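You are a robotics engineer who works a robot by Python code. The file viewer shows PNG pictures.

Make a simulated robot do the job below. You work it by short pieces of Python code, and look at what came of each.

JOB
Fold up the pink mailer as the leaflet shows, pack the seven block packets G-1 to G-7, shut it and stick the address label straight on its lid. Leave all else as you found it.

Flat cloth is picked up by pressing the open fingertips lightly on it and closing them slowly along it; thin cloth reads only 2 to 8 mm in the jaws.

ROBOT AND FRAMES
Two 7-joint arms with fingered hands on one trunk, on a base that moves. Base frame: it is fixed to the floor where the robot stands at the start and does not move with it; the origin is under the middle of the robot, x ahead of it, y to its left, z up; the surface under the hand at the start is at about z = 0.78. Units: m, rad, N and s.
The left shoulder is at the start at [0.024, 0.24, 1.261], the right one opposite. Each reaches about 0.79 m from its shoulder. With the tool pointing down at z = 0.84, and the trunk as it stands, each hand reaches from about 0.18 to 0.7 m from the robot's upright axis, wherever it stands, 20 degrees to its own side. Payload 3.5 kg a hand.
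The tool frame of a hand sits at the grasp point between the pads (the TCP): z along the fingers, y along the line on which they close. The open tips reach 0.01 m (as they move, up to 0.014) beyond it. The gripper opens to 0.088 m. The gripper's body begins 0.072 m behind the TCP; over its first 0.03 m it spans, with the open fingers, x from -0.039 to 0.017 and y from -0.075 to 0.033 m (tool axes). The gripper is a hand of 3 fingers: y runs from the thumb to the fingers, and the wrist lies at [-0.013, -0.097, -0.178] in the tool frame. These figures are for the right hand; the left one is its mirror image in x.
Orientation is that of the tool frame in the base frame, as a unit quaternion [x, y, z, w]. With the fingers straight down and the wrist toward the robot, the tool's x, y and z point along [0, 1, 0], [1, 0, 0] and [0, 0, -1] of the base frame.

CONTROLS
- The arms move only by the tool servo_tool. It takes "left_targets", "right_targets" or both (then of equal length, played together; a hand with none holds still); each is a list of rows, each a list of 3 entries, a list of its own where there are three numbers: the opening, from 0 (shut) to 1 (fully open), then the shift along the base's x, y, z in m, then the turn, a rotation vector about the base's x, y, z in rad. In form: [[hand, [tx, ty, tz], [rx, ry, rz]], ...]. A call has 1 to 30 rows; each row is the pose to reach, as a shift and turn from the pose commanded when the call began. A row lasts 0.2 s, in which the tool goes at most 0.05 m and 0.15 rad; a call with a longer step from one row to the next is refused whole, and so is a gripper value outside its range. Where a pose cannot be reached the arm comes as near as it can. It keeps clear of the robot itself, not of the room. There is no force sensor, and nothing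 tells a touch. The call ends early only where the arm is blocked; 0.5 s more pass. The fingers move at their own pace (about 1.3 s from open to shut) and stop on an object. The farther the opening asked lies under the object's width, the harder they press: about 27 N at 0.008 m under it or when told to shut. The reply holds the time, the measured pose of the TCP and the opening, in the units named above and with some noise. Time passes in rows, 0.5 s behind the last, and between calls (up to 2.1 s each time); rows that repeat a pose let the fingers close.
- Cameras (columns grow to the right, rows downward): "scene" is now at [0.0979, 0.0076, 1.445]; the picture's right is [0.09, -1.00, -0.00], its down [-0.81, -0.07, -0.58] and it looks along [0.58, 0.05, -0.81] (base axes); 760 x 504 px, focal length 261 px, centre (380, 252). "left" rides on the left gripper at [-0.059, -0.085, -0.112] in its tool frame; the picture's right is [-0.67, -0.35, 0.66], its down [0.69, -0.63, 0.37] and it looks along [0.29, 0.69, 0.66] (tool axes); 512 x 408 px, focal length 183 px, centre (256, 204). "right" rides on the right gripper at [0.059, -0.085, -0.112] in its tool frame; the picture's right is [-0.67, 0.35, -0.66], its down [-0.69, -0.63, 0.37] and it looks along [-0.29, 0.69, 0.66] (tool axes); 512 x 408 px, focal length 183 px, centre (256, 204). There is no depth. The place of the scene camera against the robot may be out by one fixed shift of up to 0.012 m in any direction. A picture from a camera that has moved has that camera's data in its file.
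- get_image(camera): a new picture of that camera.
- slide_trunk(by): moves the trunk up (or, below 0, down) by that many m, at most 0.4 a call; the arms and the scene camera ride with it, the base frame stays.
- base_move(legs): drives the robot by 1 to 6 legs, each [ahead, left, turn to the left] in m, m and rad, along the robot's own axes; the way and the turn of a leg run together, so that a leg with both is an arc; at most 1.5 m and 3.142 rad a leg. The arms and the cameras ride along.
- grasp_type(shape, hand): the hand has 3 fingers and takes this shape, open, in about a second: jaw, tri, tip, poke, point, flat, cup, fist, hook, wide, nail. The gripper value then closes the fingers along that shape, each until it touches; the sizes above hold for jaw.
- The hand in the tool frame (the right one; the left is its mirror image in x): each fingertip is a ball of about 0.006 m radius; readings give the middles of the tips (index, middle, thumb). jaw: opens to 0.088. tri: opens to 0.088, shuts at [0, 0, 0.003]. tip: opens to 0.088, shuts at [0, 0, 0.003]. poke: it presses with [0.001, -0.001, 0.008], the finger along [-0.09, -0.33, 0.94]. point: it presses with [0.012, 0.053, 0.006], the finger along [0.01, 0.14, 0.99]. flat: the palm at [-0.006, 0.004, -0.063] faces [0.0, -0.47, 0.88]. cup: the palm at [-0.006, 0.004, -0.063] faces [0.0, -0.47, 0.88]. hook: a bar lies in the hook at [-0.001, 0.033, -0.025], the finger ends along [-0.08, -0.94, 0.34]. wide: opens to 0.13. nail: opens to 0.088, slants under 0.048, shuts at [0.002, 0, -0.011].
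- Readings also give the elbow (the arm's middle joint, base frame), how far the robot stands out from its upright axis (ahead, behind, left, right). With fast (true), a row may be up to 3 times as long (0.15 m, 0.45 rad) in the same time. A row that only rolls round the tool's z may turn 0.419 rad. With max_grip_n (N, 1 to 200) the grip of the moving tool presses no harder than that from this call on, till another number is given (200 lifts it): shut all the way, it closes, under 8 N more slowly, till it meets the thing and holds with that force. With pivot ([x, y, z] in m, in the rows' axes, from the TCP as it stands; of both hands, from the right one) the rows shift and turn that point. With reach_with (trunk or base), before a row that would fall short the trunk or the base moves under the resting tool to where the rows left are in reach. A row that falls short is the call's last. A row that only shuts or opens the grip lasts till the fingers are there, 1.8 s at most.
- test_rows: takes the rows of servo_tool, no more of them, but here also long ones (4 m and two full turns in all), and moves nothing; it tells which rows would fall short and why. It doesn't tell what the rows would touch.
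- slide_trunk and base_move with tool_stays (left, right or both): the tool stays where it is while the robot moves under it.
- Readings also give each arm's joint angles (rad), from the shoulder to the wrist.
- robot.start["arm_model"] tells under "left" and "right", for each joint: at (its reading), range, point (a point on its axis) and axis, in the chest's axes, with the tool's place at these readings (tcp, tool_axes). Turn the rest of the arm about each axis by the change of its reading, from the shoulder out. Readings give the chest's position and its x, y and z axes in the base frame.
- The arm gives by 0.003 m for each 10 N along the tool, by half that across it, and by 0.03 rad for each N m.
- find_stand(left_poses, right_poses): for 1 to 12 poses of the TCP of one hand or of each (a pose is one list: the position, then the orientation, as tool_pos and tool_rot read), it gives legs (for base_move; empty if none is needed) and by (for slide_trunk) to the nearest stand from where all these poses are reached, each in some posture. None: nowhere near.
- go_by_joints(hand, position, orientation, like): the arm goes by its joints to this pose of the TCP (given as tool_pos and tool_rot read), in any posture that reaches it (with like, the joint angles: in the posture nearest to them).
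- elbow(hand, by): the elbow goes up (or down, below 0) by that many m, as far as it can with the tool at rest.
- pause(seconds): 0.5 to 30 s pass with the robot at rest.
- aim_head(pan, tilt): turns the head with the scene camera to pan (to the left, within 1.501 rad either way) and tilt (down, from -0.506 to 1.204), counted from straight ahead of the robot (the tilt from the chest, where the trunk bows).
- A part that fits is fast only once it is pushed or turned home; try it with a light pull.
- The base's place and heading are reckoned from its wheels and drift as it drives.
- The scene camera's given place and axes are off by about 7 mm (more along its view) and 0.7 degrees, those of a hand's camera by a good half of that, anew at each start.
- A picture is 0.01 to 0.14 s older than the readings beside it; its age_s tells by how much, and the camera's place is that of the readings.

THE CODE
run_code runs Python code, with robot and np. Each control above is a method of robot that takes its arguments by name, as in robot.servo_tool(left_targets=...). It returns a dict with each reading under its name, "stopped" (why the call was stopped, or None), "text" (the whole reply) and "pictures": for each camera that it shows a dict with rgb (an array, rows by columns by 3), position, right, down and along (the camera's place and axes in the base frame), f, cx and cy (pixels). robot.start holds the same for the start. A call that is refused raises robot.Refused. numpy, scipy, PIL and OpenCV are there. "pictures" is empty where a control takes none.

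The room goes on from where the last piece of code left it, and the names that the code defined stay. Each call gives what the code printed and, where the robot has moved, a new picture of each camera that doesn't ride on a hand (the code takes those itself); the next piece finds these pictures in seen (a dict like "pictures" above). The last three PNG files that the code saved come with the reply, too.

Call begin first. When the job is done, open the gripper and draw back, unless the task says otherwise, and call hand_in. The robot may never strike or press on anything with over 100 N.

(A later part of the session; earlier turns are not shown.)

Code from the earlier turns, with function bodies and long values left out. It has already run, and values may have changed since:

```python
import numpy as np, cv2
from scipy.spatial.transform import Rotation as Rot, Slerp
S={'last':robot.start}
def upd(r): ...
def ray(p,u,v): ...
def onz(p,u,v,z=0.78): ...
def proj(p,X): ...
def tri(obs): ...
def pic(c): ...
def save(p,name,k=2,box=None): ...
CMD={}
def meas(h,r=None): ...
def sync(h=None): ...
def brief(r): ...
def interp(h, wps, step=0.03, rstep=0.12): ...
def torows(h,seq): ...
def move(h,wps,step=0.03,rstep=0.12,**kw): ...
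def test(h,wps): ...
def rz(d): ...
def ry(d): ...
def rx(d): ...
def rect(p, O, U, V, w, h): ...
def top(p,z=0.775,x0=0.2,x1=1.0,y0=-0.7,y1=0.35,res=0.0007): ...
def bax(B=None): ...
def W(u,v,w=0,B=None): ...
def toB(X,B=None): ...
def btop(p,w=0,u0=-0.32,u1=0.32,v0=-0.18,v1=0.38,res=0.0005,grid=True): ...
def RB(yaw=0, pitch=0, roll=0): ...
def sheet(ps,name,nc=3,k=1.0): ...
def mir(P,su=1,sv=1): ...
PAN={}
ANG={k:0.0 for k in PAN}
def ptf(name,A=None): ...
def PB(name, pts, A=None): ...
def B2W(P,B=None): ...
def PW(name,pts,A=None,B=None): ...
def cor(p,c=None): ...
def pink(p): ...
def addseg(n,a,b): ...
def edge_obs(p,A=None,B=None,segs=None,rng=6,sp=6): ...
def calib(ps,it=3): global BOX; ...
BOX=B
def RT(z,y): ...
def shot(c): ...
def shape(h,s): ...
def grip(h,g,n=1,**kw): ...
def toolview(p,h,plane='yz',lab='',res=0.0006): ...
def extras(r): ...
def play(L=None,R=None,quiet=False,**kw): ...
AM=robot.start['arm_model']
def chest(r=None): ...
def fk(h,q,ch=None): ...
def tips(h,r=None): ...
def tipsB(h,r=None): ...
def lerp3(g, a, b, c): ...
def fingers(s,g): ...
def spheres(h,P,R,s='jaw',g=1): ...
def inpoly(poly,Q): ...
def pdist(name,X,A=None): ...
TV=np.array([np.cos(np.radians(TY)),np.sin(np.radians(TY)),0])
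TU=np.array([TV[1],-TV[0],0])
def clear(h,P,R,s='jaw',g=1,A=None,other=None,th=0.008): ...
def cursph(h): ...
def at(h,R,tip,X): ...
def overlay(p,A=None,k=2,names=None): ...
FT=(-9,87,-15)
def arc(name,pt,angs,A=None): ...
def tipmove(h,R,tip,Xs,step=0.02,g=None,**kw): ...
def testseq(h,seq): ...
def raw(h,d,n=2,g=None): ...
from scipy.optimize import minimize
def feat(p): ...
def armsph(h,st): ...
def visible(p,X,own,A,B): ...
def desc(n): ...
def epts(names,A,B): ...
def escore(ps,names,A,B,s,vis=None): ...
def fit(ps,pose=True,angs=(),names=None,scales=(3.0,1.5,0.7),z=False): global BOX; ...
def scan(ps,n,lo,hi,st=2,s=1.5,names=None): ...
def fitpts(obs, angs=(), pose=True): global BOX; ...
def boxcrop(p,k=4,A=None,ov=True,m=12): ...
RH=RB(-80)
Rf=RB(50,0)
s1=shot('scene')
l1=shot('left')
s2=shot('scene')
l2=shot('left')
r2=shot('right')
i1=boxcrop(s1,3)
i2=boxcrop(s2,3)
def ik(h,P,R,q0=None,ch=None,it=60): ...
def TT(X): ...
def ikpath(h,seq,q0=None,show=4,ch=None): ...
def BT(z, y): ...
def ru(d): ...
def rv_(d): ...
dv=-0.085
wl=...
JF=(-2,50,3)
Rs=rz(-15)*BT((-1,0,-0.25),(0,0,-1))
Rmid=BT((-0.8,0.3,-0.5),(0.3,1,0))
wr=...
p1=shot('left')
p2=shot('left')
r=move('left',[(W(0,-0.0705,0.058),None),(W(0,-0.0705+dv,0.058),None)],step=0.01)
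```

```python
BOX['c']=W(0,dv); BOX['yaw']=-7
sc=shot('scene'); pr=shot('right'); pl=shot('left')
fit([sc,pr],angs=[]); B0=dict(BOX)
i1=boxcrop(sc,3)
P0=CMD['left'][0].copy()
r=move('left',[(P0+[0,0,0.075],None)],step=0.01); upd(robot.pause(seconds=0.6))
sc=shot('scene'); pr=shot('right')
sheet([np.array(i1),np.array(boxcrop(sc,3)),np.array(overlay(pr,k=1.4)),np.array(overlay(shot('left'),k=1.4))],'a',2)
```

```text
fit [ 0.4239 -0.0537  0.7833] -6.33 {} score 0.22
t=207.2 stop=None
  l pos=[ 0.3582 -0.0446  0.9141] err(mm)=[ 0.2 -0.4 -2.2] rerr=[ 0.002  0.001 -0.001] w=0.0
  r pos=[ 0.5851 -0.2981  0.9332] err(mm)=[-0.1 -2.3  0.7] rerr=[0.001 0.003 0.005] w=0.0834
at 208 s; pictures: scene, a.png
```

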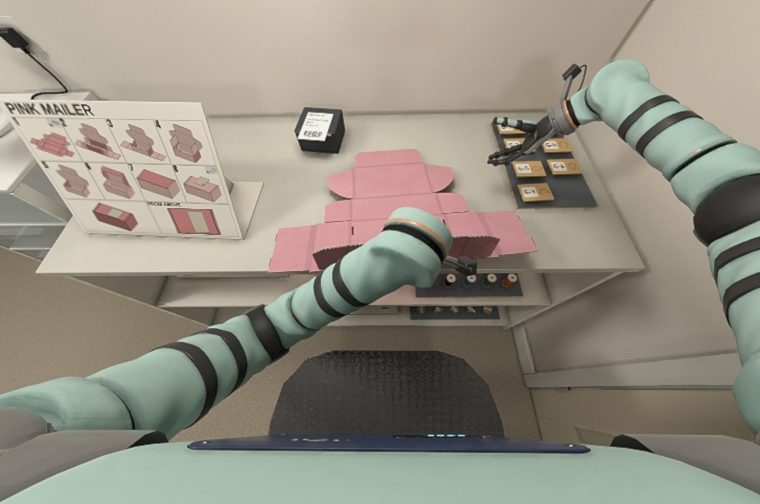

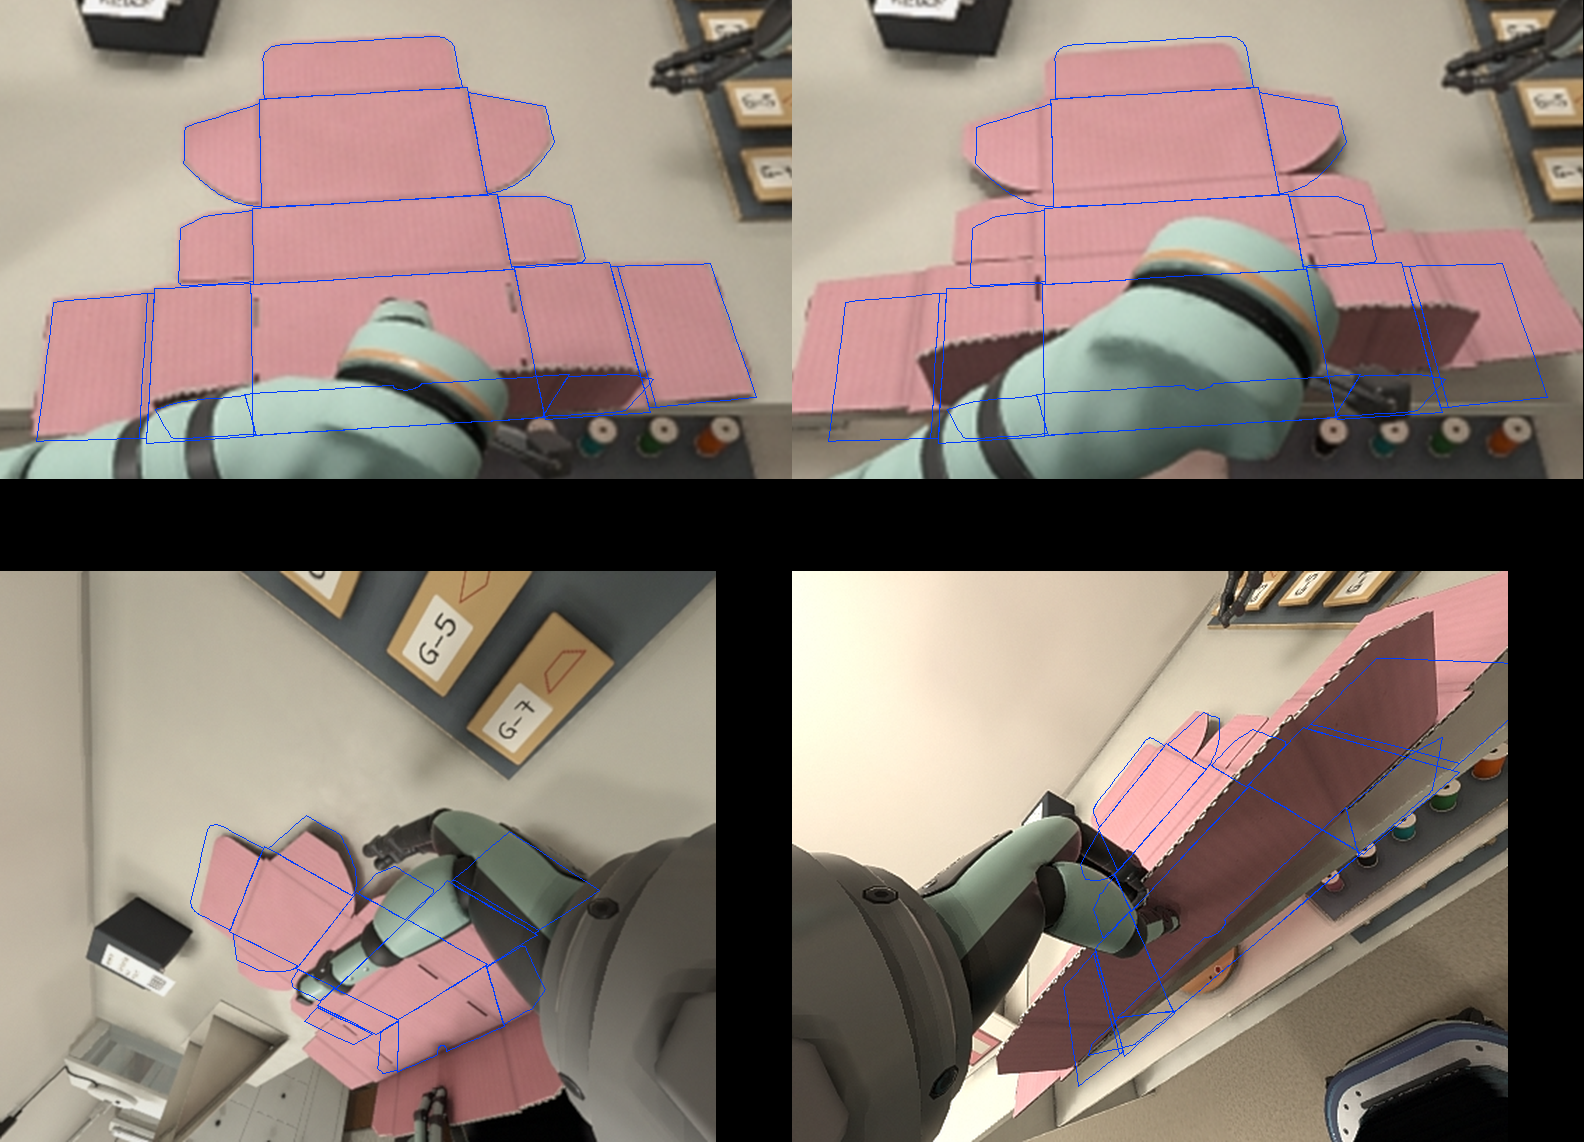

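```python
def bax(B=None):
    B=B or BOX; a=np.radians(B['yaw'])
    V=np.array([np.cos(a),np.sin(a),0]); U=np.array([np.sin(a),-np.cos(a),0]); Z=np.array([0,0,1.])
    if 'tilt' in B:
        Rm=Rot.from_rotvec(np.radians(B['tilt'][0])*U+np.radians(B['tilt'][1])*V); return tuple(Rm.apply([U,V,Z]))
    return U,V,Z
def fit6(ps,B,A,angs,scales=(3.0,1.5,0.7)):
    names=list(PAN)
    def un(x):
        B2=dict(c=B['c']+x[:3]/1000,yaw=B['yaw']+x[3]/3,tilt=np.array(B['tilt'])+x[4:6]/3); A2=dict(A)
        for i,n in enumerate(angs): A2[n]=A[n]+x[6+i]/2
        return A2,B2
    x=np.zeros(6+len(angs))
    for s in scales:
        A2,B2=un(x); X,_,own=epts(names,A2,B2); vis=[visible(p,X,own,A2,B2) for p in ps]
        o=minimize(lambda x:-escore(ps,names,*un(x),s,vis)[0]+0.002*x@x,x,method='L-BFGS-B',options=dict(eps=0.05,maxiter=40)); x=o.x
    return un(x)
pl=shot('left')
Bt=dict(c=W(0,-0.012,0.062),yaw=-5.0,tilt=[-12,0]); At=dict(ANG,back=3,lid=3,front=92,sideL=-2,sideR=-2)
At,Bt=fit6([sc,pr,pl],Bt,At,['back','lid','tuck','front','sideL','sideR']); print(Bt,{k:round(v,1) for k,v in At.items() if v})
for n,q in [('dustR',(176,209)),('dustR',(160,188)),('dustR',(145,172)),('lid',(103.5,153)),('lid',(103.5,200)),('eBR',(177,134)),('eBR',(177,76)),('tuck',(90,361))]: print(n,q,np.round(toB(PW(n,q,At,Bt))[0]*1000))
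BOX=Bt; sheet([np.array(boxcrop(sc,3,At)),np.array(overlay(pr,At,k=1.4))],'a',2); BOX=B0
```

```text
{'c': array([ 0.4179, -0.05  ,  0.8464]), 'yaw': np.float64(-5.142810148498878), 'tilt': array([-11.9679,  -0.1774])} {'front': np.float64(84.3), 'back': np.float64(1.4), 'lid': np.float64(1.4), 'tuck': np.float64(-1.7), 'sideR': np.float64(0.0), 'sideL': np.float64(0.8)}
dustR (176, 209) [169. 203.  25.]
dustR (160, 188) [153. 182.  28.]
dustR (145, 172) [139. 165.  31.]
lid (103.5, 153) [ 97. 146.  34.]
lid (103.5, 200) [ 96. 192.  26.]
eBR (177, 134) [171. 129.  37.]
eBR (177, 76) [172.  72.  48.]
tuck (90, 361) [ 80. 350.  -2.]
at 208 s; pictures: a.png
```

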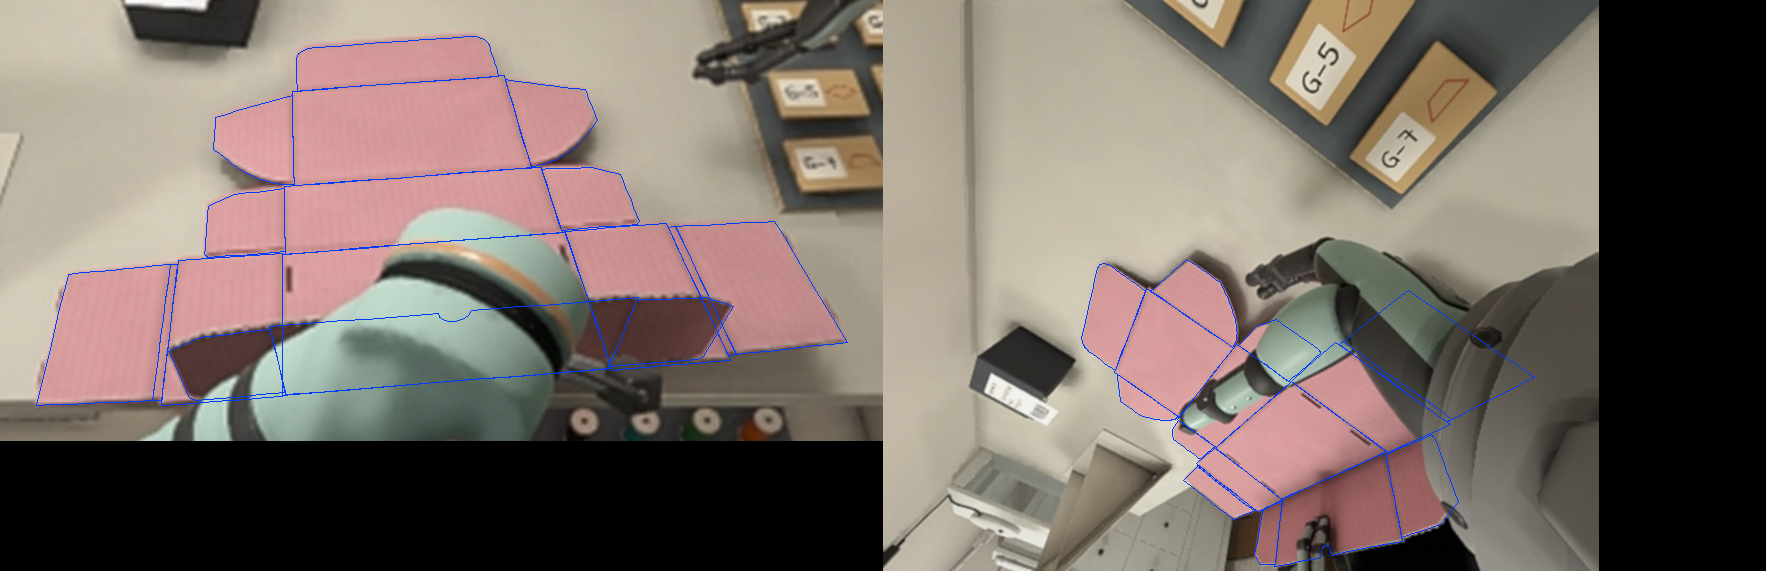

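```python
BOX=dict(c=B0['c'].copy(),yaw=-5.5); ANG['front']=88.5
def scoop(th,lid=0,yaw=-8,k=1.0,pt=(100,190),tilt=0.06):
    R=ru(min(th*k,90))*rz(yaw)*BT((-1,0,-tilt),(0,0,-1))
    X=PW('lid',(*pt,-8),dict(ANG,back=th,lid=lid))[0]
    return at('right',R,JF,X),R
for th in (10,30,60,85):
    P,R=scoop(th); print(th,clear('right',P,R,'jaw',1,dict(ANG,back=th),th=0.012))
Rs=scoop(0)[1]
for u in (0.19,0.10): print(clear('right',at('right',Rs,JF,W(u,0.188,0.0145)),Rs,'jaw',1,th=0.005))
wr=[(at('right',Rs,JF,W(0.20,0.18,0.06)),Rs,1),(at('right',Rs,JF,W(0.19,0.18,0.0145)),Rs,1),(at('right',Rs,JF,W(0.10,0.188,0.0145)),Rs,1)]+[(*scoop(t),1) for t in (12,30,50,70,85)]
testseq('right',interp('right',wr))
# holds for the left hand
for nm,(u,v,yw,pt,ro,A) in dict(ph2=(0.02,0.025,-50,0,0,dict(back=85,lid=10)),ph3a=(-0.215,0.0,-45,0,0,dict(back=132,lid=15)),ph3b=(-0.19,-0.01,-60,0,0,dict(back=132,lid=15)),ph3c=(-0.2,0.0,-90,0,0,dict(back=132,lid=15)),ph3d=(-0.215,0.01,-10,0,0,dict(back=132,lid=15))).items():
    print(nm,{k:v for k,v in clear('left',W(u,v,0.009),RB(yw,pt,ro),'jaw',1,dict(ANG,**A),th=0.015).items() if not('tip' in k or k.startswith(('base','table','side','in','sp')))})
```

```text
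10 {'lid:index': 8, 'lid:index_tip': 0, 'lid:middle': 12, 'lid:middle_tip': 0, 'dustR:index': -7, 'dustR:index_tip': -3, 'dustR:middle': -7, 'dustR:middle_tip': 2, 'table:index_tip': 10, 'table:middle': 0, 'table:middle_tip': 0}
30 {'lid:index': 8, 'lid:index_tip': 0, 'lid:middle': 12, 'lid:middle_tip': 0, 'dustR:index': -7, 'dustR:index_tip': -3, 'dustR:middle': -7, 'dustR:middle_tip': 2}
60 {'lid:index': 8, 'lid:index_tip': 0, 'lid:middle': 12, 'lid:middle_tip': 0, 'dustR:index': -7, 'dustR:index_tip': -3, 'dustR:middle': -7, 'dustR:middle_tip': 2}
85 {'lid:index': 8, 'lid:index_tip': 0, 'lid:middle': 12, 'lid:middle_tip': 0, 'dustR:index': -7, 'dustR:index_tip': -3, 'dustR:middle': -7, 'dustR:middle_tip': 2}
{'table:middle': 3, 'table:middle_tip': 3}
{'lid:middle_tip': 4, 'dustR:middle': 1, 'dustR:middle_tip': 1, 'table:middle': 3, 'table:middle_tip': 3}
test right : right hand would fall short: row 4, 5, 6, 7, 8 (row 4: the arm is stretched; short by 0.023 m and 0.017 rad; another posture of the arm reaches the last pose; with reach_with the robot looks for a place from which the rows are in reach)
ph2 {'back:index': 14, 'back:middle': -5, 'back:palm': 14, 'lid:palm': 14}
ph3a {'eBL:index': 0, 'eBL:middle': -2}
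ph3b {'eBL:index': 8, 'eBL:middle': -7, 'dustL:index': 5, 'dustL:palm': 3}
ph3c {'eBL:middle': 1, 'dustL:index': 8, 'dustL:palm': 7}
ph3d {'dustL:camera': -5}
at 208 s; pictures: scene
```

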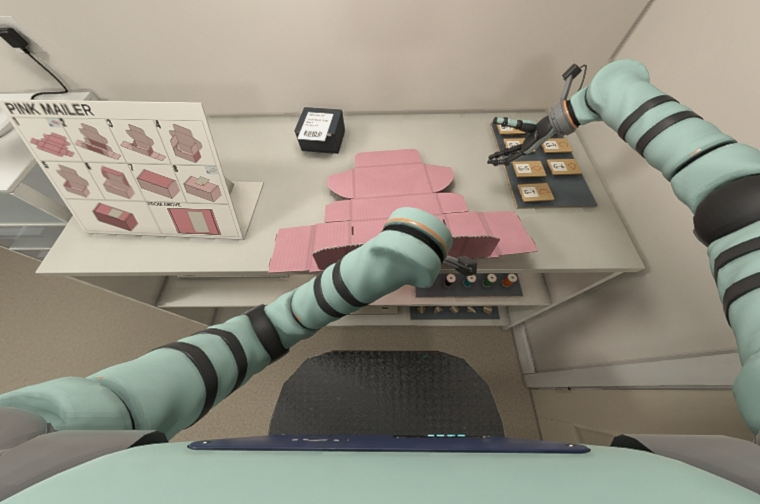

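```python
Rs=scoop(0,yaw=-21)[1]
wr=[(at('right',Rs,JF,W(0.20,0.16,0.06)),Rs,1),(at('right',Rs,JF,W(0.195,0.16,0.0145)),Rs,1),(at('right',Rs,JF,W(0.10,0.192,0.0145)),Rs,1)]
for w in wr: print({k:v for k,v in clear('right',*w[:2],'jaw',1,dict(ANG,back=10),th=0.01).items() if not k.startswith(('dust','lid'))})
assert testseq('right',interp('right',wr))
r=move('left',[(P0+[0,0,0.10],None)],step=0.01,quiet=True)
r=move('right',wr[:2],step=0.015); print(tipsB('right')); p1=shot('right')
r=move('right',wr[2:],step=0.01); print(tipsB('right')); p2=shot('right')
sheet([p1,p2],'a',2,1.4)
```

```text
{}
{'table:middle': 3, 'table:middle_tip': 3}
{'table:middle': 3, 'table:middle_tip': 3}
test right : every row is in reach
t=211.8 stop=None
  l pos=[ 0.3594 -0.0431  0.941 ] err(mm)=[ 1.4  1.1 -0.3] rerr=[ 0.002  0.001 -0.001] w=0.0
  r pos=[ 0.5657 -0.2642  0.8474] err(mm)=[-0.6 -0.1 -0.5] rerr=[0.001 0.002 0.004] w=0.0834
[[198.3 164.7  14.2]
 [192.1 153.5  14.2]
 [192.  162.6 114. ]]
t=214.4 stop=None
  l pos=[ 0.3595 -0.0428  0.941 ] err(mm)=[ 1.5  1.4 -0.3] rerr=[ 0.002  0.001 -0.001] w=0.0
  r pos=[ 0.6073 -0.1729  0.8474] err(mm)=[ 0.1 -0.3 -0.5] rerr=[-0.002  0.004  0.003] w=0.0834
[[103.5 197.3  14.2]
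 [ 97.3 186.   14.2]
 [ 97.  195.3 114. ]]
at 214 s; pictures: scene, a.png
```

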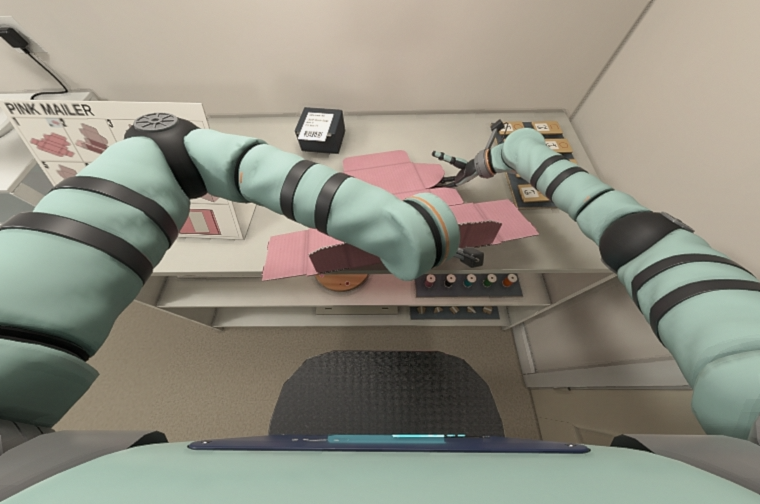

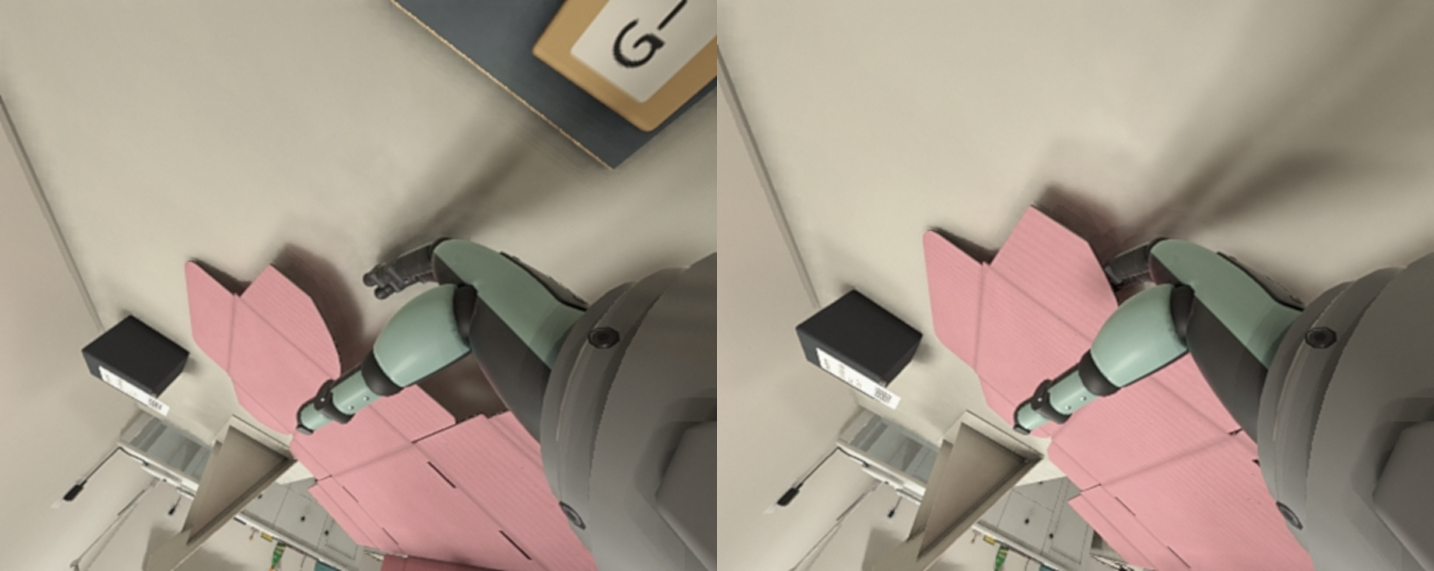

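```python
r=move('left',[(P0+[0,0,0.04]-TU*0.01,None),(P0-TU*0.028+TV*0.004+[0,0,0.002],None),(P0-TU*0.028+TV*0.004+[0,0,-0.004],None)],step=0.008)
sc=shot('scene'); pr=shot('right'); pl=shot('left')
Bt=dict(c=BOX['c']-TU*0.028+[0,0,0.008],yaw=-6.0,tilt=[6,0]); At=dict(ANG,back=2,lid=-1,dustR=3)
At,Bt=fit6([sc,pr,pl],Bt,At,['back','lid','front','dustR']); print(Bt,{k:round(v,1) for k,v in At.items() if v})
Bs=BOX; BOX=Bt; sheet([np.array(boxcrop(sc,3,At)),np.array(overlay(pr,At,k=1.4))],'a',2); BOX=Bs
```

```text
t=217.8 stop=None
  l pos=[ 0.3669 -0.017   0.8365] err(mm)=[ 0.   0.3 -0.8] rerr=[ 0.     0.    -0.001] w=0.0
  r pos=[ 0.6071 -0.173   0.8474] err(mm)=[-0.1 -0.4 -0.5] rerr=[-0.     0.003 -0.   ] w=0.0804
{'c': array([ 0.4296, -0.0101,  0.7976]), 'yaw': np.float64(-0.9844398964485963), 'tilt': array([5.7801, 0.6647])} {'front': np.float64(86.1), 'back': np.float64(5.1), 'lid': np.float64(-2.7), 'dustR': np.float64(2.6)}
at 219 s; pictures: scene, a.png
```

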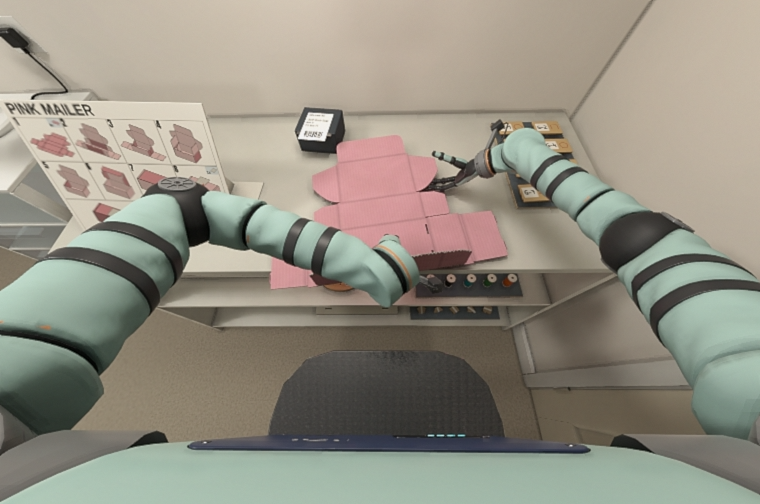

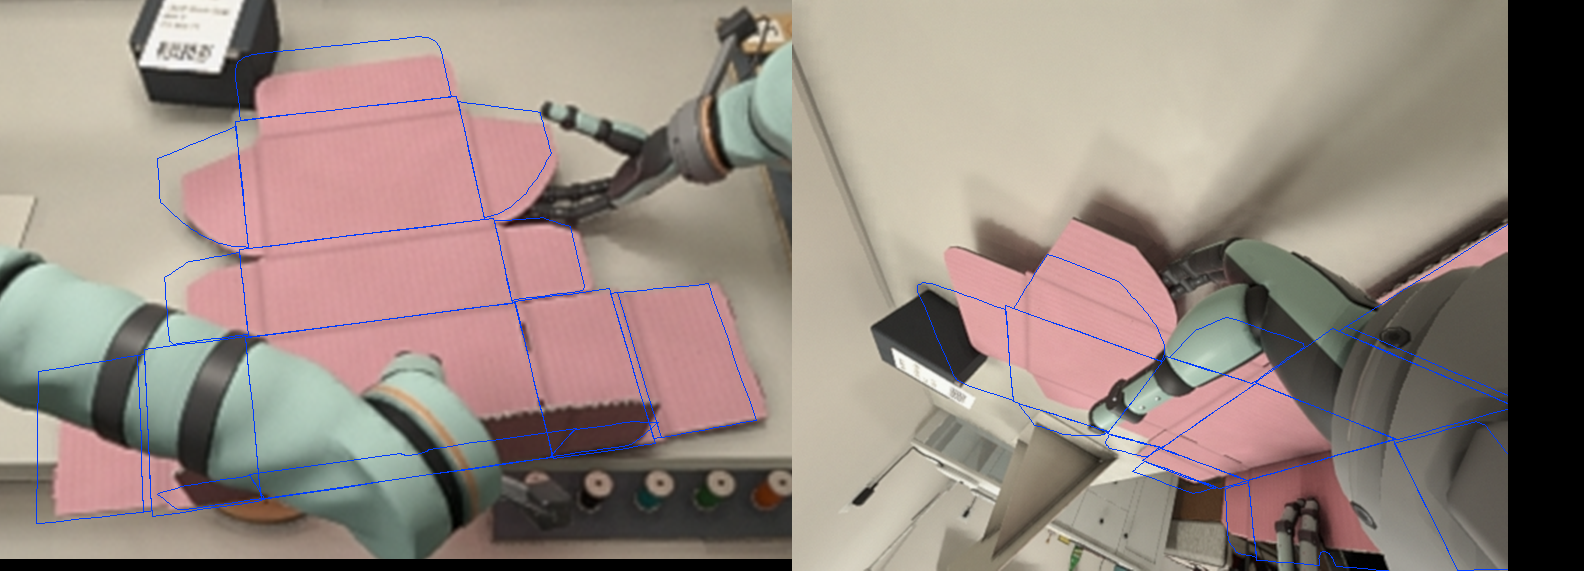

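```python
r=grip('left',0.35); 
r=move('left',[(CMD['left'][0]+[0,0,0.07],None),(W(-0.06,0.0,0.13),RB(-60),0.9)],step=0.02)
sc=shot('scene'); pr=shot('right'); pl=shot('left')
Bt=dict(c=np.array([0.428,-0.025,0.787]),yaw=-1.0,tilt=[4,0]); At=dict(ANG,back=2,lid=-1,dustR=3)
At,Bt=fit6([sc,pr,pl],Bt,At,['back','lid','front','dustR']); print(Bt,{k:round(v,1) for k,v in At.items() if v})
Bs=BOX; BOX=Bt; sheet([np.array(boxcrop(sc,3,At)),np.array(overlay(pr,At,k=1.4)),np.array(overlay(pl,At,k=1.4))],'a',2); BOX=Bs
```

```text
t=224.2 stop=None
  l pos=[0.4302 0.0074 0.9119] err(mm)=[ 0.5  1.4 -1.4] rerr=[0.002 0.002 0.002] w=0.0803
  r pos=[ 0.6072 -0.1726  0.8474] err(mm)=[-0.  -0.  -0.5] rerr=[-0.002  0.002  0.004] w=0.0847
{'c': array([ 0.4348, -0.0204,  0.7865]), 'yaw': np.float64(-1.4370026413556412), 'tilt': array([ 4.632 , -1.7237])} {'front': np.float64(88.2), 'back': np.float64(2.8), 'lid': np.float64(-1.2), 'dustR': np.float64(2.3)}
at 224 s; pictures: scene, a.png
```

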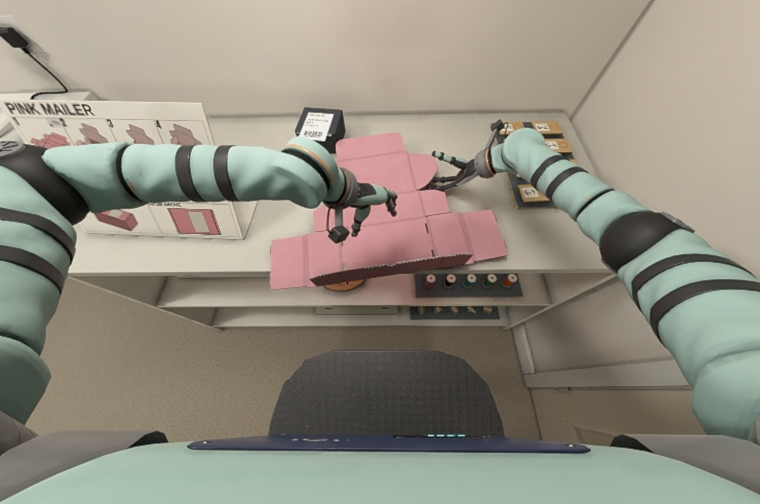

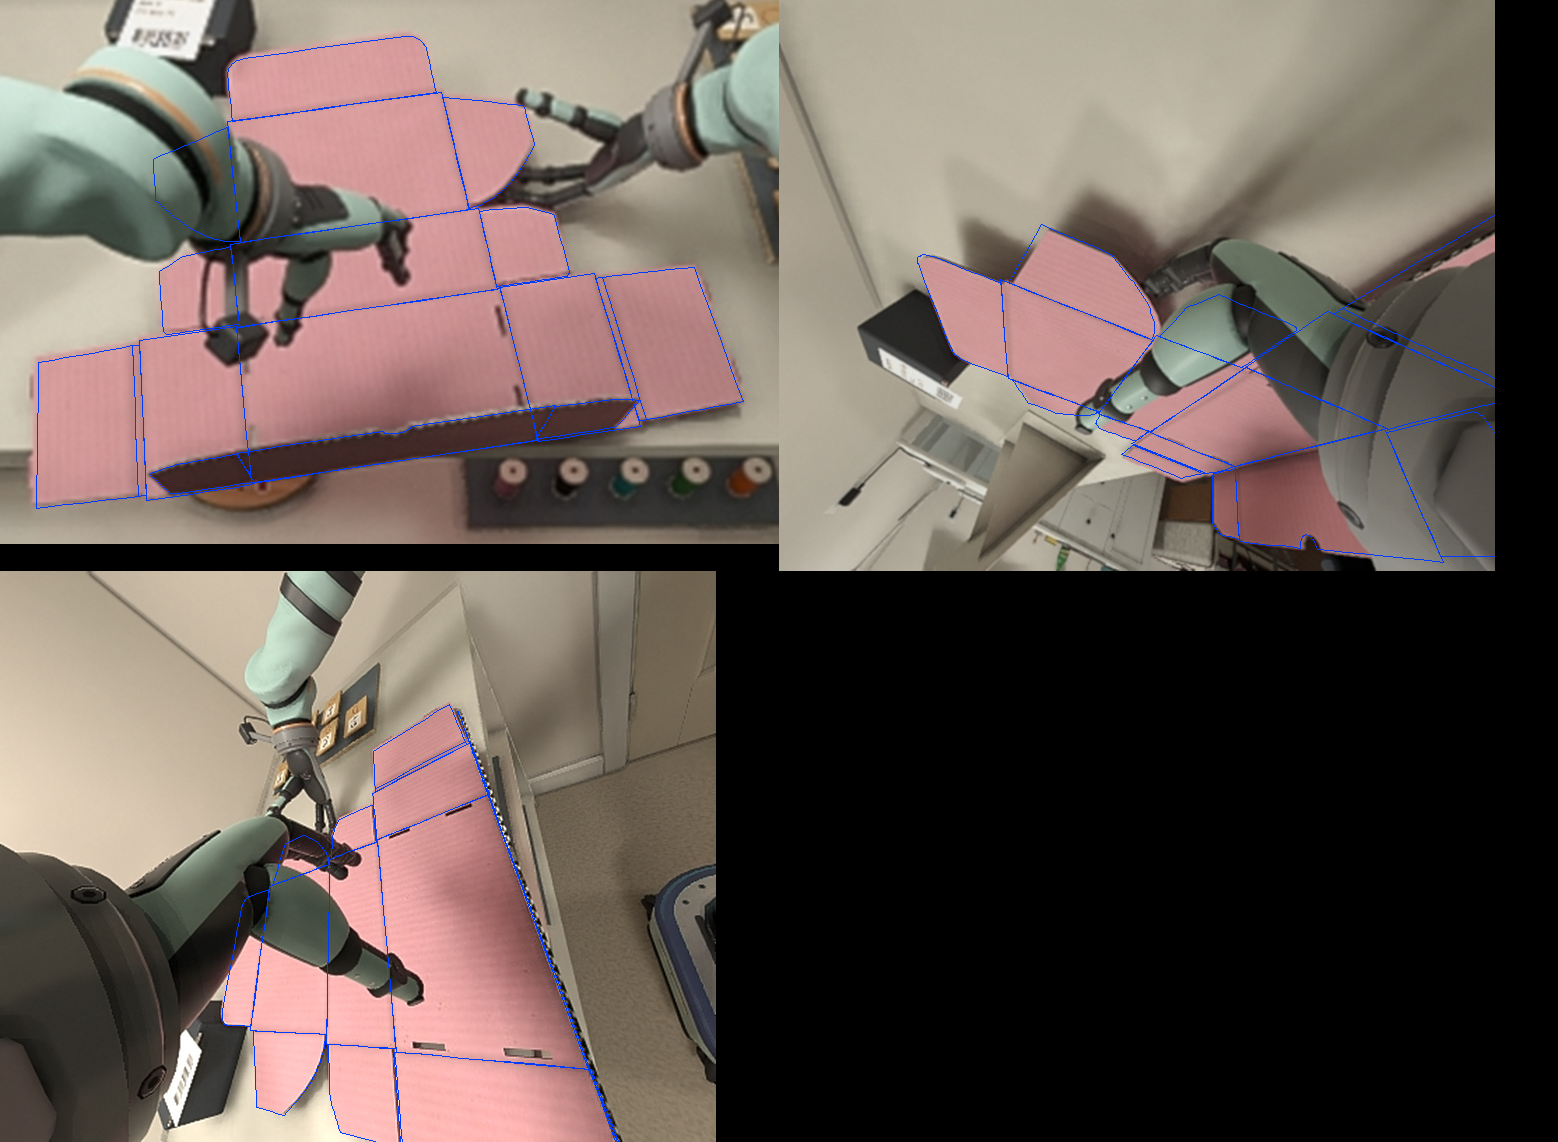

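```python
BOX=dict(c=np.array([0.4348,-0.0204,0.7833]),yaw=-1.4); ANG.update(back=8,lid=0,dustR=3)
RH=RB(-72); PH=W(0.015,0.018,0.003)
wl=[(PH+[0,0,0.03],RH,0.9),(PH+[0,0,0.012],RH,0.9,2),(PH,RH,0.9,4),(PH,rz(-8.5)*RH,0.9,6)]
assert testseq('left',interp('left',wl,0.02))
r=move('left',wl,step=0.02); print(tipsB('left'))
sc=shot('scene'); pr=shot('right'); pl=shot('left')
BOX['yaw']=-8; fit([sc,pr,pl],angs=['back','lid','dustR','front'])
sheet([np.array(boxcrop(sc,3)),np.array(overlay(pr,k=1.4))],'a',2); print(tipsB('right'))
```

```text
test left : every row is in reach
t=228.3 stop=None
  l pos=[ 0.4549 -0.0363  0.7921] err(mm)=[ 2.5 -0.5  5.8] rerr=[-0.015 -0.011  0.013] w=0.0787
  r pos=[ 0.6056 -0.1724  0.847 ] err(mm)=[-1.6  0.2 -0.9] rerr=[-0.005  0.003  0.004] w=0.0853
[[ 62.3  23.4   7.1]
 [ 60.1  38.5   6.8]
 [-29.8  12.    5.6]]
fit [ 0.434  -0.0209  0.7833] -1.31 {'back': 6.9, 'lid': 0.6, 'dustR': 2.9, 'front': 87.8} score 0.251
[[151.3 178.7  13.9]
 [144.3 166.6  14.1]
 [144.  176.5 114.6]]
at 228 s; pictures: scene, a.png
```

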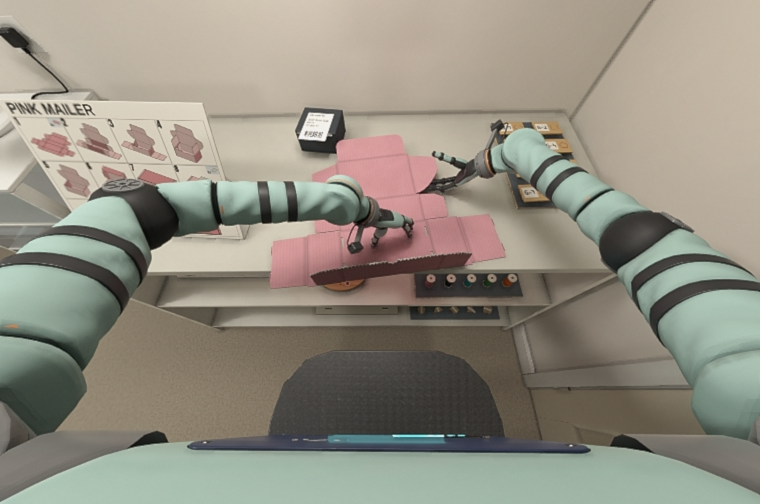

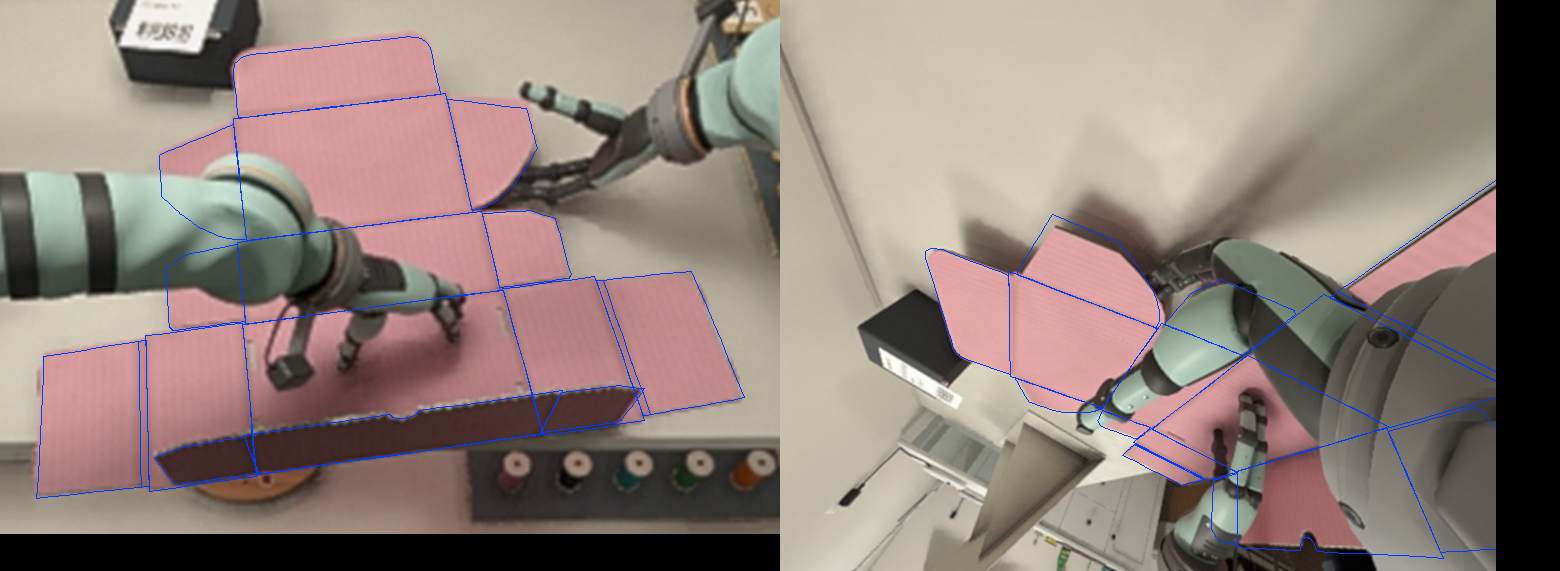

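```python
wr=[(*scoop(10,yaw=-25,k=0.1,pt=(102,188)),1),(*scoop(20,yaw=-20,k=0.7),1),(*scoop(32,yaw=-12),1),(*scoop(45,yaw=-8),1)]
for t,w in zip((10,20,32,45),wr): print(np.round(toB(w[0]+w[1].apply(np.array(JF)/1000))*1000),{k:v for k,v in clear('right',*w[:2],'jaw',1,dict(ANG,back=t,lid=0),th=0.01).items() if not k.startswith(('dust','lid'))})
assert testseq('right',interp('right',wr,0.01))
r=move('right',wr[:1],step=0.008); print(tipsB('right')); p1=shot('right')
r=move('right',wr[1:],step=0.008,rstep=0.06); print(tipsB('right'))
sc=shot('scene'); pr=shot('right'); pl=shot('left')
ANG.update(back=45,lid=5,dustR=15); fit([sc,pr,pl],angs=['back','lid','dustR','front'])
sheet([np.array(boxcrop(sc,3)),np.array(overlay(pr,k=1.4))],'a',2); print(tipsB('right'))
```

```text
[102. 188.  13.] {'eBR:middle': 7, 'table:index_tip': 9, 'table:middle': 1, 'table:middle_tip': 1}
[100. 185.  34.] {}
[100. 176.  57.] {}
[100. 160.  79.] {}
test right : every row is in reach
t=230.2 stop=None
  l pos=[ 0.4533 -0.0367  0.7925] err(mm)=[ 0.9 -0.9  6.2] rerr=[-0.017 -0.009  0.007] w=0.0755
  r pos=[ 0.6186 -0.1286  0.8467] err(mm)=[-1.5 -0.6  0.6] rerr=[-0.     0.001  0.003] w=0.0853
[[105.5 191.9  14.8]
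 [100.  179.6  13.7]
 [100.1 187.5 114.3]]
t=233.7 stop=None
  l pos=[ 0.4535 -0.0366  0.7911] err(mm)=[ 1.1 -0.8  4.8] rerr=[-0.018 -0.005  0.007] w=0.0737
  r pos=[ 0.557  -0.1255  0.8998] err(mm)=[-1.  -1.5  0.3] rerr=[ 0.001  0.003 -0.001] w=0.0848
[[100.5 156.8  91.6]
 [ 99.9 154.1  73.6]
 [ 98.   91.2 151.8]]
fit [ 0.43   -0.0201  0.7833] 0.47 {'back': 45.3, 'lid': 6.4, 'dustR': 15.8, 'front': 90.2} score 0.264
[[106.1 157.6  91.6]
 [105.4 154.8  73.6]
 [101.6  92.  151.8]]
at 234 s; pictures: scene, a.png
```

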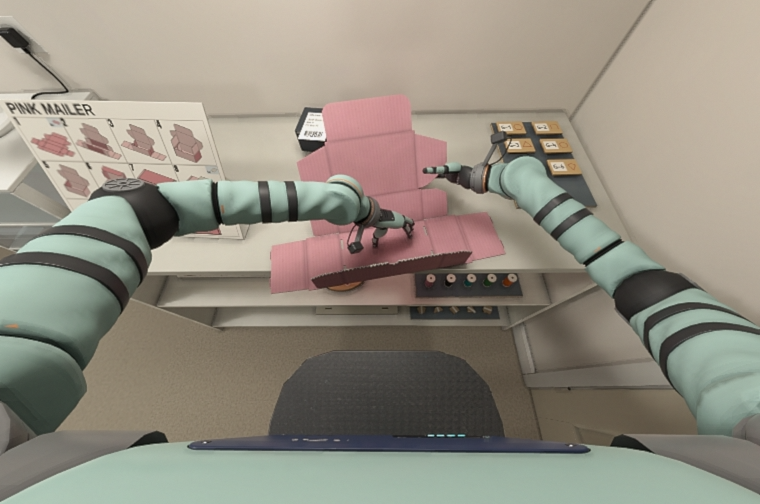

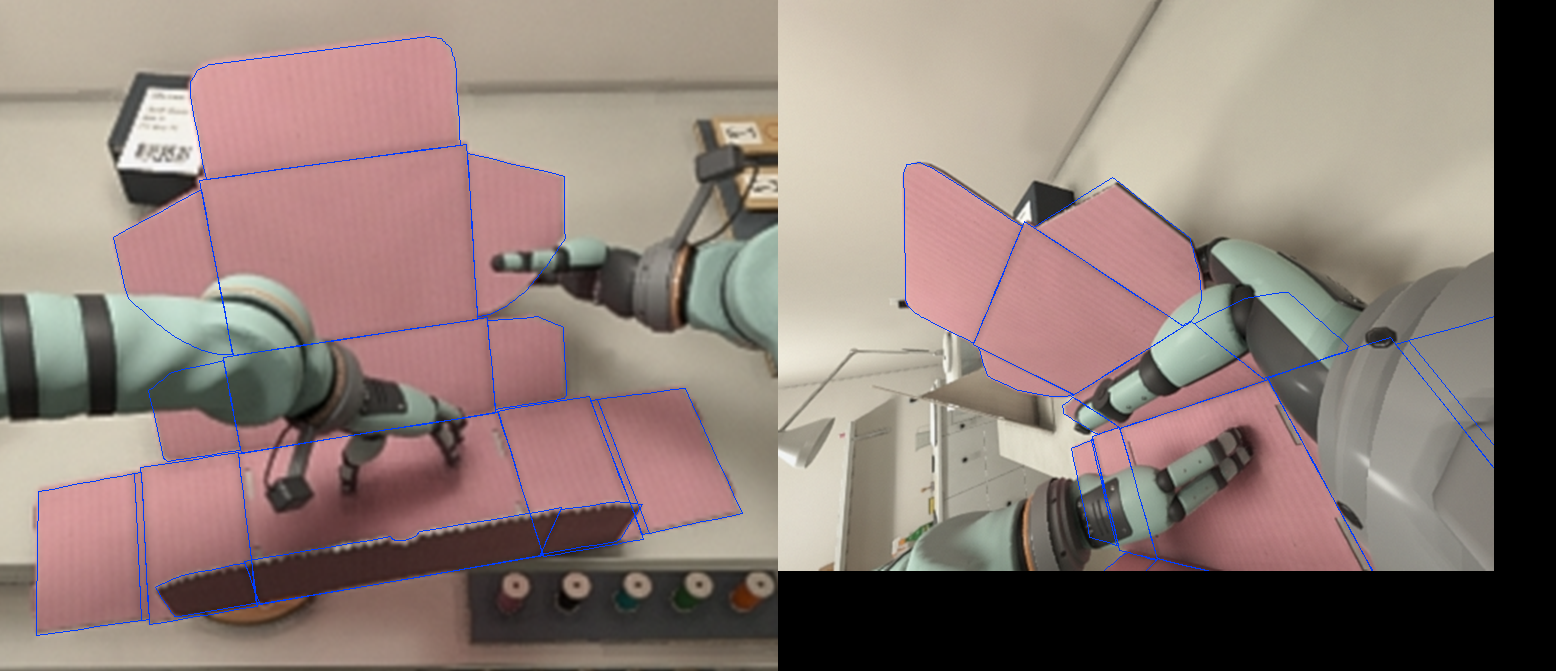

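```python
wr=[(*scoop(t,lid=6,yaw=-8,pt=(100,190)),1) for t in (55,65,75,85)]
for t,w in zip((55,65,75,85),wr): print({k:v for k,v in clear('right',*w[:2],'jaw',1,dict(ANG,back=t),cursph('left'),th=0.015).items() if not k.startswith(('dust','lid'))},{k:v for k,v in clear('left',*CMD['left'][:2],'jaw',0.9,dict(ANG,back=t,lid=12),th=0.015).items() if k.startswith(('back','lid','tuck','dust'))})
assert testseq('right',interp('right',wr,0.01))
r=move('right',wr,step=0.008,rstep=0.06); print(tipsB('right'),r['stands out'])
sc=shot('scene'); pr=shot('right'); pl=shot('left')
ANG.update(back=84,lid=8,dustR=15); fit([sc,pr,pl],angs=['back','lid','dustR','front'])
sheet([np.array(boxcrop(sc,2.5)),np.array(overlay(pr,k=1.4))],'a',2); print(tipsB('right'))
```

```text
{} {}
{} {}
{} {}
{} {'lid:flange': 9, 'lid:wrist': -16, 'tuck:wrist': -7, 'dustL:wrist': -11}
test right : every row is in reach
t=236.8 stop=None
  l pos=[ 0.4535 -0.0365  0.7912] err(mm)=[ 1.1 -0.7  4.9] rerr=[-0.018 -0.005  0.007] w=0.0739
  r pos=[ 0.4656 -0.1196  0.9099] err(mm)=[0.3 0.5 0.1] rerr=[-0.001  0.002 -0.003] w=0.0847
[[ 99.5  76.9 128.5]
 [ 98.1  84.3 112.2]
 [ 95.8 -14.1 131.6]] [0.547, 0.254, 0.394, 0.409]
fit [ 0.4305 -0.0185  0.7833] 0.48 {'back': 86.8, 'lid': 6.5, 'dustR': 20.8, 'front': 89.9} score 0.31
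[[101.1  76.3 128.5]
 [ 99.7  83.8 112.2]
 [ 97.4 -14.7 131.6]]
at 237 s; pictures: scene, a.png
```

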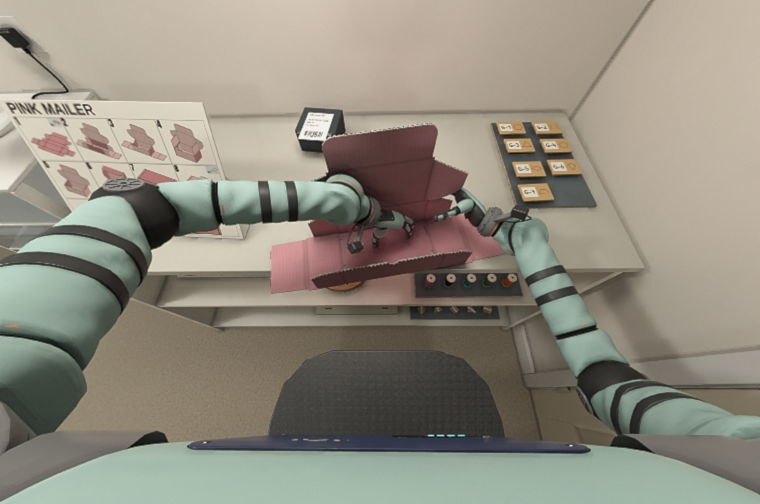

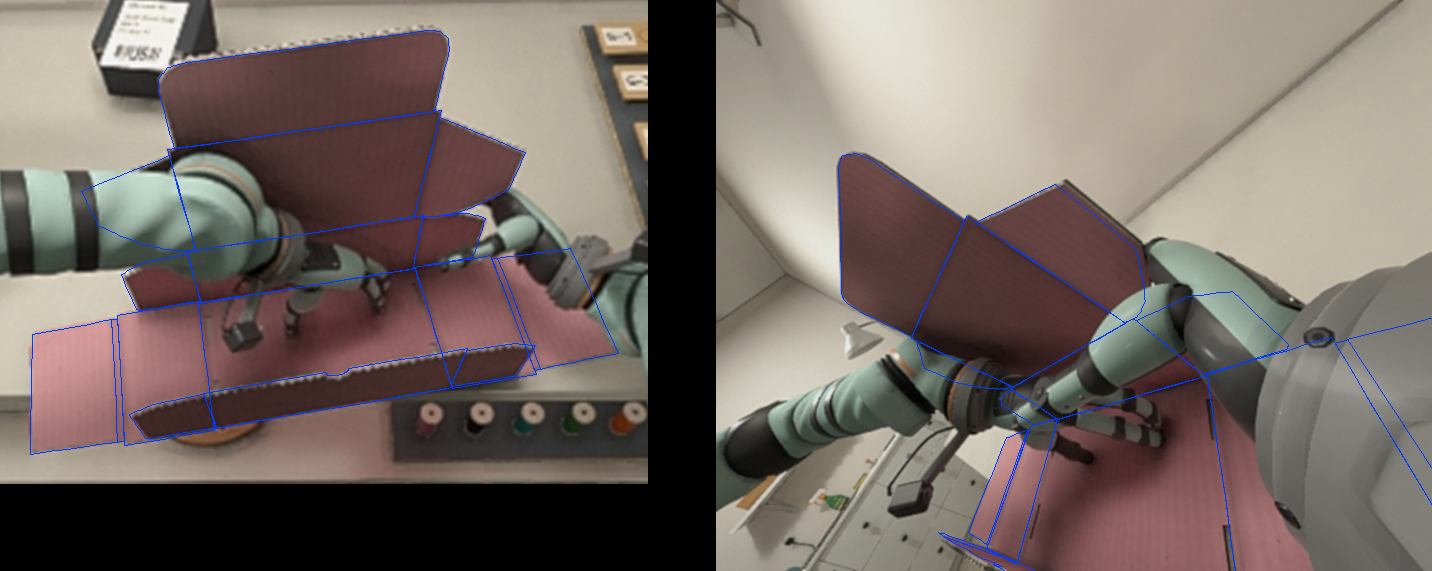

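```python
wr=[(*scoop(t,lid=3,yaw=-8,pt=(100,190)),1) for t in (75,65,55,46)]
r=move('right',wr,step=0.01,rstep=0.08)
sc=shot('scene'); pr=shot('right'); pl=shot('left')
ANG.update(back=52,lid=1,dustR=3); fit([sc,pr,pl],angs=['back','lid','dustR','front'])
def push3(th,t,yaw=0,pt=(98,190),lid=7):
    a=np.radians(t); R=rz(yaw)*BT((-np.cos(a),0,-np.sin(a)),(0,1,0))
    X=PW('lid',(*pt,-8),dict(ANG,back=th,lid=lid))[0]; return at('right',R,JF,X),R
for th,t,yw in [(100,10,0),(112,15,0),(122,20,0),(130,20,0),(130,25,10),(130,30,0),(130,45,0),(130,45,25)]:
    print(th,t,yw,{k:v for k,v in clear('right',*push3(th,t,yw),'jaw',1,dict(ANG,back=th,lid=7),th=0.012).items() if not ('tip' in k and k.startswith(('dust','lid')))})
for (u,v,yw,g) in [(-0.232,0.03,-80,0.8),(-0.232,0.025,-95,0.8),(-0.235,0.02,-60,0.8)]:
    print(u,v,yw,{k:v for k,v in clear('left',W(u,v,0.009),RB(yw),'jaw',g,dict(ANG,back=132,lid=10),th=0.02).items() if not('tip' in k or k.startswith(('base','table','side','in','sp')))}); ikpath('left',[(W(u,v,0.009),RB(yw),g)],show=1)
sheet([np.array(boxcrop(sc,2.5)),np.array(overlay(pr,k=1.4))],'a',2)
```

```text
t=239.7 stop=None
  l pos=[ 0.4534 -0.0367  0.7911] err(mm)=[ 1.  -0.9  4.8] rerr=[-0.016 -0.005  0.007] w=0.0726
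  r pos=[ 0.555  -0.1189  0.9023] err(mm)=[ 0.5 -1.1  0.1] rerr=[-0.001  0.002 -0.005] w=0.0849
fit [ 0.4309 -0.0196  0.7833] 0.5 {'back': 51.2, 'lid': -0.2, 'dustR': 3.1, 'front': 89.8} score 0.271
100 10 0 {'lid:index': 5, 'lid:middle': 11, 'dustR:index': -7, 'dustR:middle': -8, 'dustR:palm': -4}
112 15 0 {'lid:index': 6, 'lid:middle': 11, 'dustR:index': -3, 'dustR:middle': -7, 'dustR:palm': -13}
122 20 0 {'lid:index': 8, 'lid:middle': 11, 'dustR:index': 6, 'dustR:middle': -4, 'dustR:palm': -13, 'dustR:thumb': 11}
130 20 0 {'lid:index': 9, 'lid:middle': 10, 'dustR:index': 7, 'dustR:middle': 0, 'dustR:palm': -12, 'dustR:thumb': 2}
130 25 10 {'lid:index': 11, 'lid:middle': 11, 'dustR:index': 10, 'dustR:middle': 8, 'dustR:palm': 0, 'dustR:thumb': -8}
130 30 0 {'lid:index': 10, 'lid:middle': 12, 'dustR:index': 9, 'dustR:middle': 7, 'dustR:palm': -8, 'dustR:thumb': 0}
130 45 0 {'lid:index': 10, 'dustR:index': 10, 'dustR:middle': 11, 'dustR:palm': 1, 'dustR:thumb': 2}
130 45 25 {'dustR:thumb': -10}
-0.232 0.03 -80 {'eBL:index': 7, 'eBL:middle': -2}
   0 [ 1.01  1.25 -1.5   1.81  1.91 -0.47 -0.64] err 0.0 elbow [-0.546  0.222  1.137] wrist [-0.385  0.392  0.97 ]
   max err mm 0.0
-0.232 0.025 -95 {'eBL:index': 13, 'eBL:middle': -4}
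   0 [ 0.97  1.21 -1.4   1.73  2.18 -0.72 -0.98] err 0.1 elbow [-0.541  0.224  1.123] wrist [-0.387  0.413  0.97 ]
   max err mm 0.1
-0.235 0.02 -60 {'eBL:index': 13, 'eBL:middle': 11}
   0 [ 0.89  1.3  -1.42  1.97  1.04 -0.45  0.42] err 0.1 elbow [-0.558  0.199  1.129] wrist [-0.373  0.351  0.97 ]
   max err mm 0.1
at 240 s; pictures: scene, a.png
```

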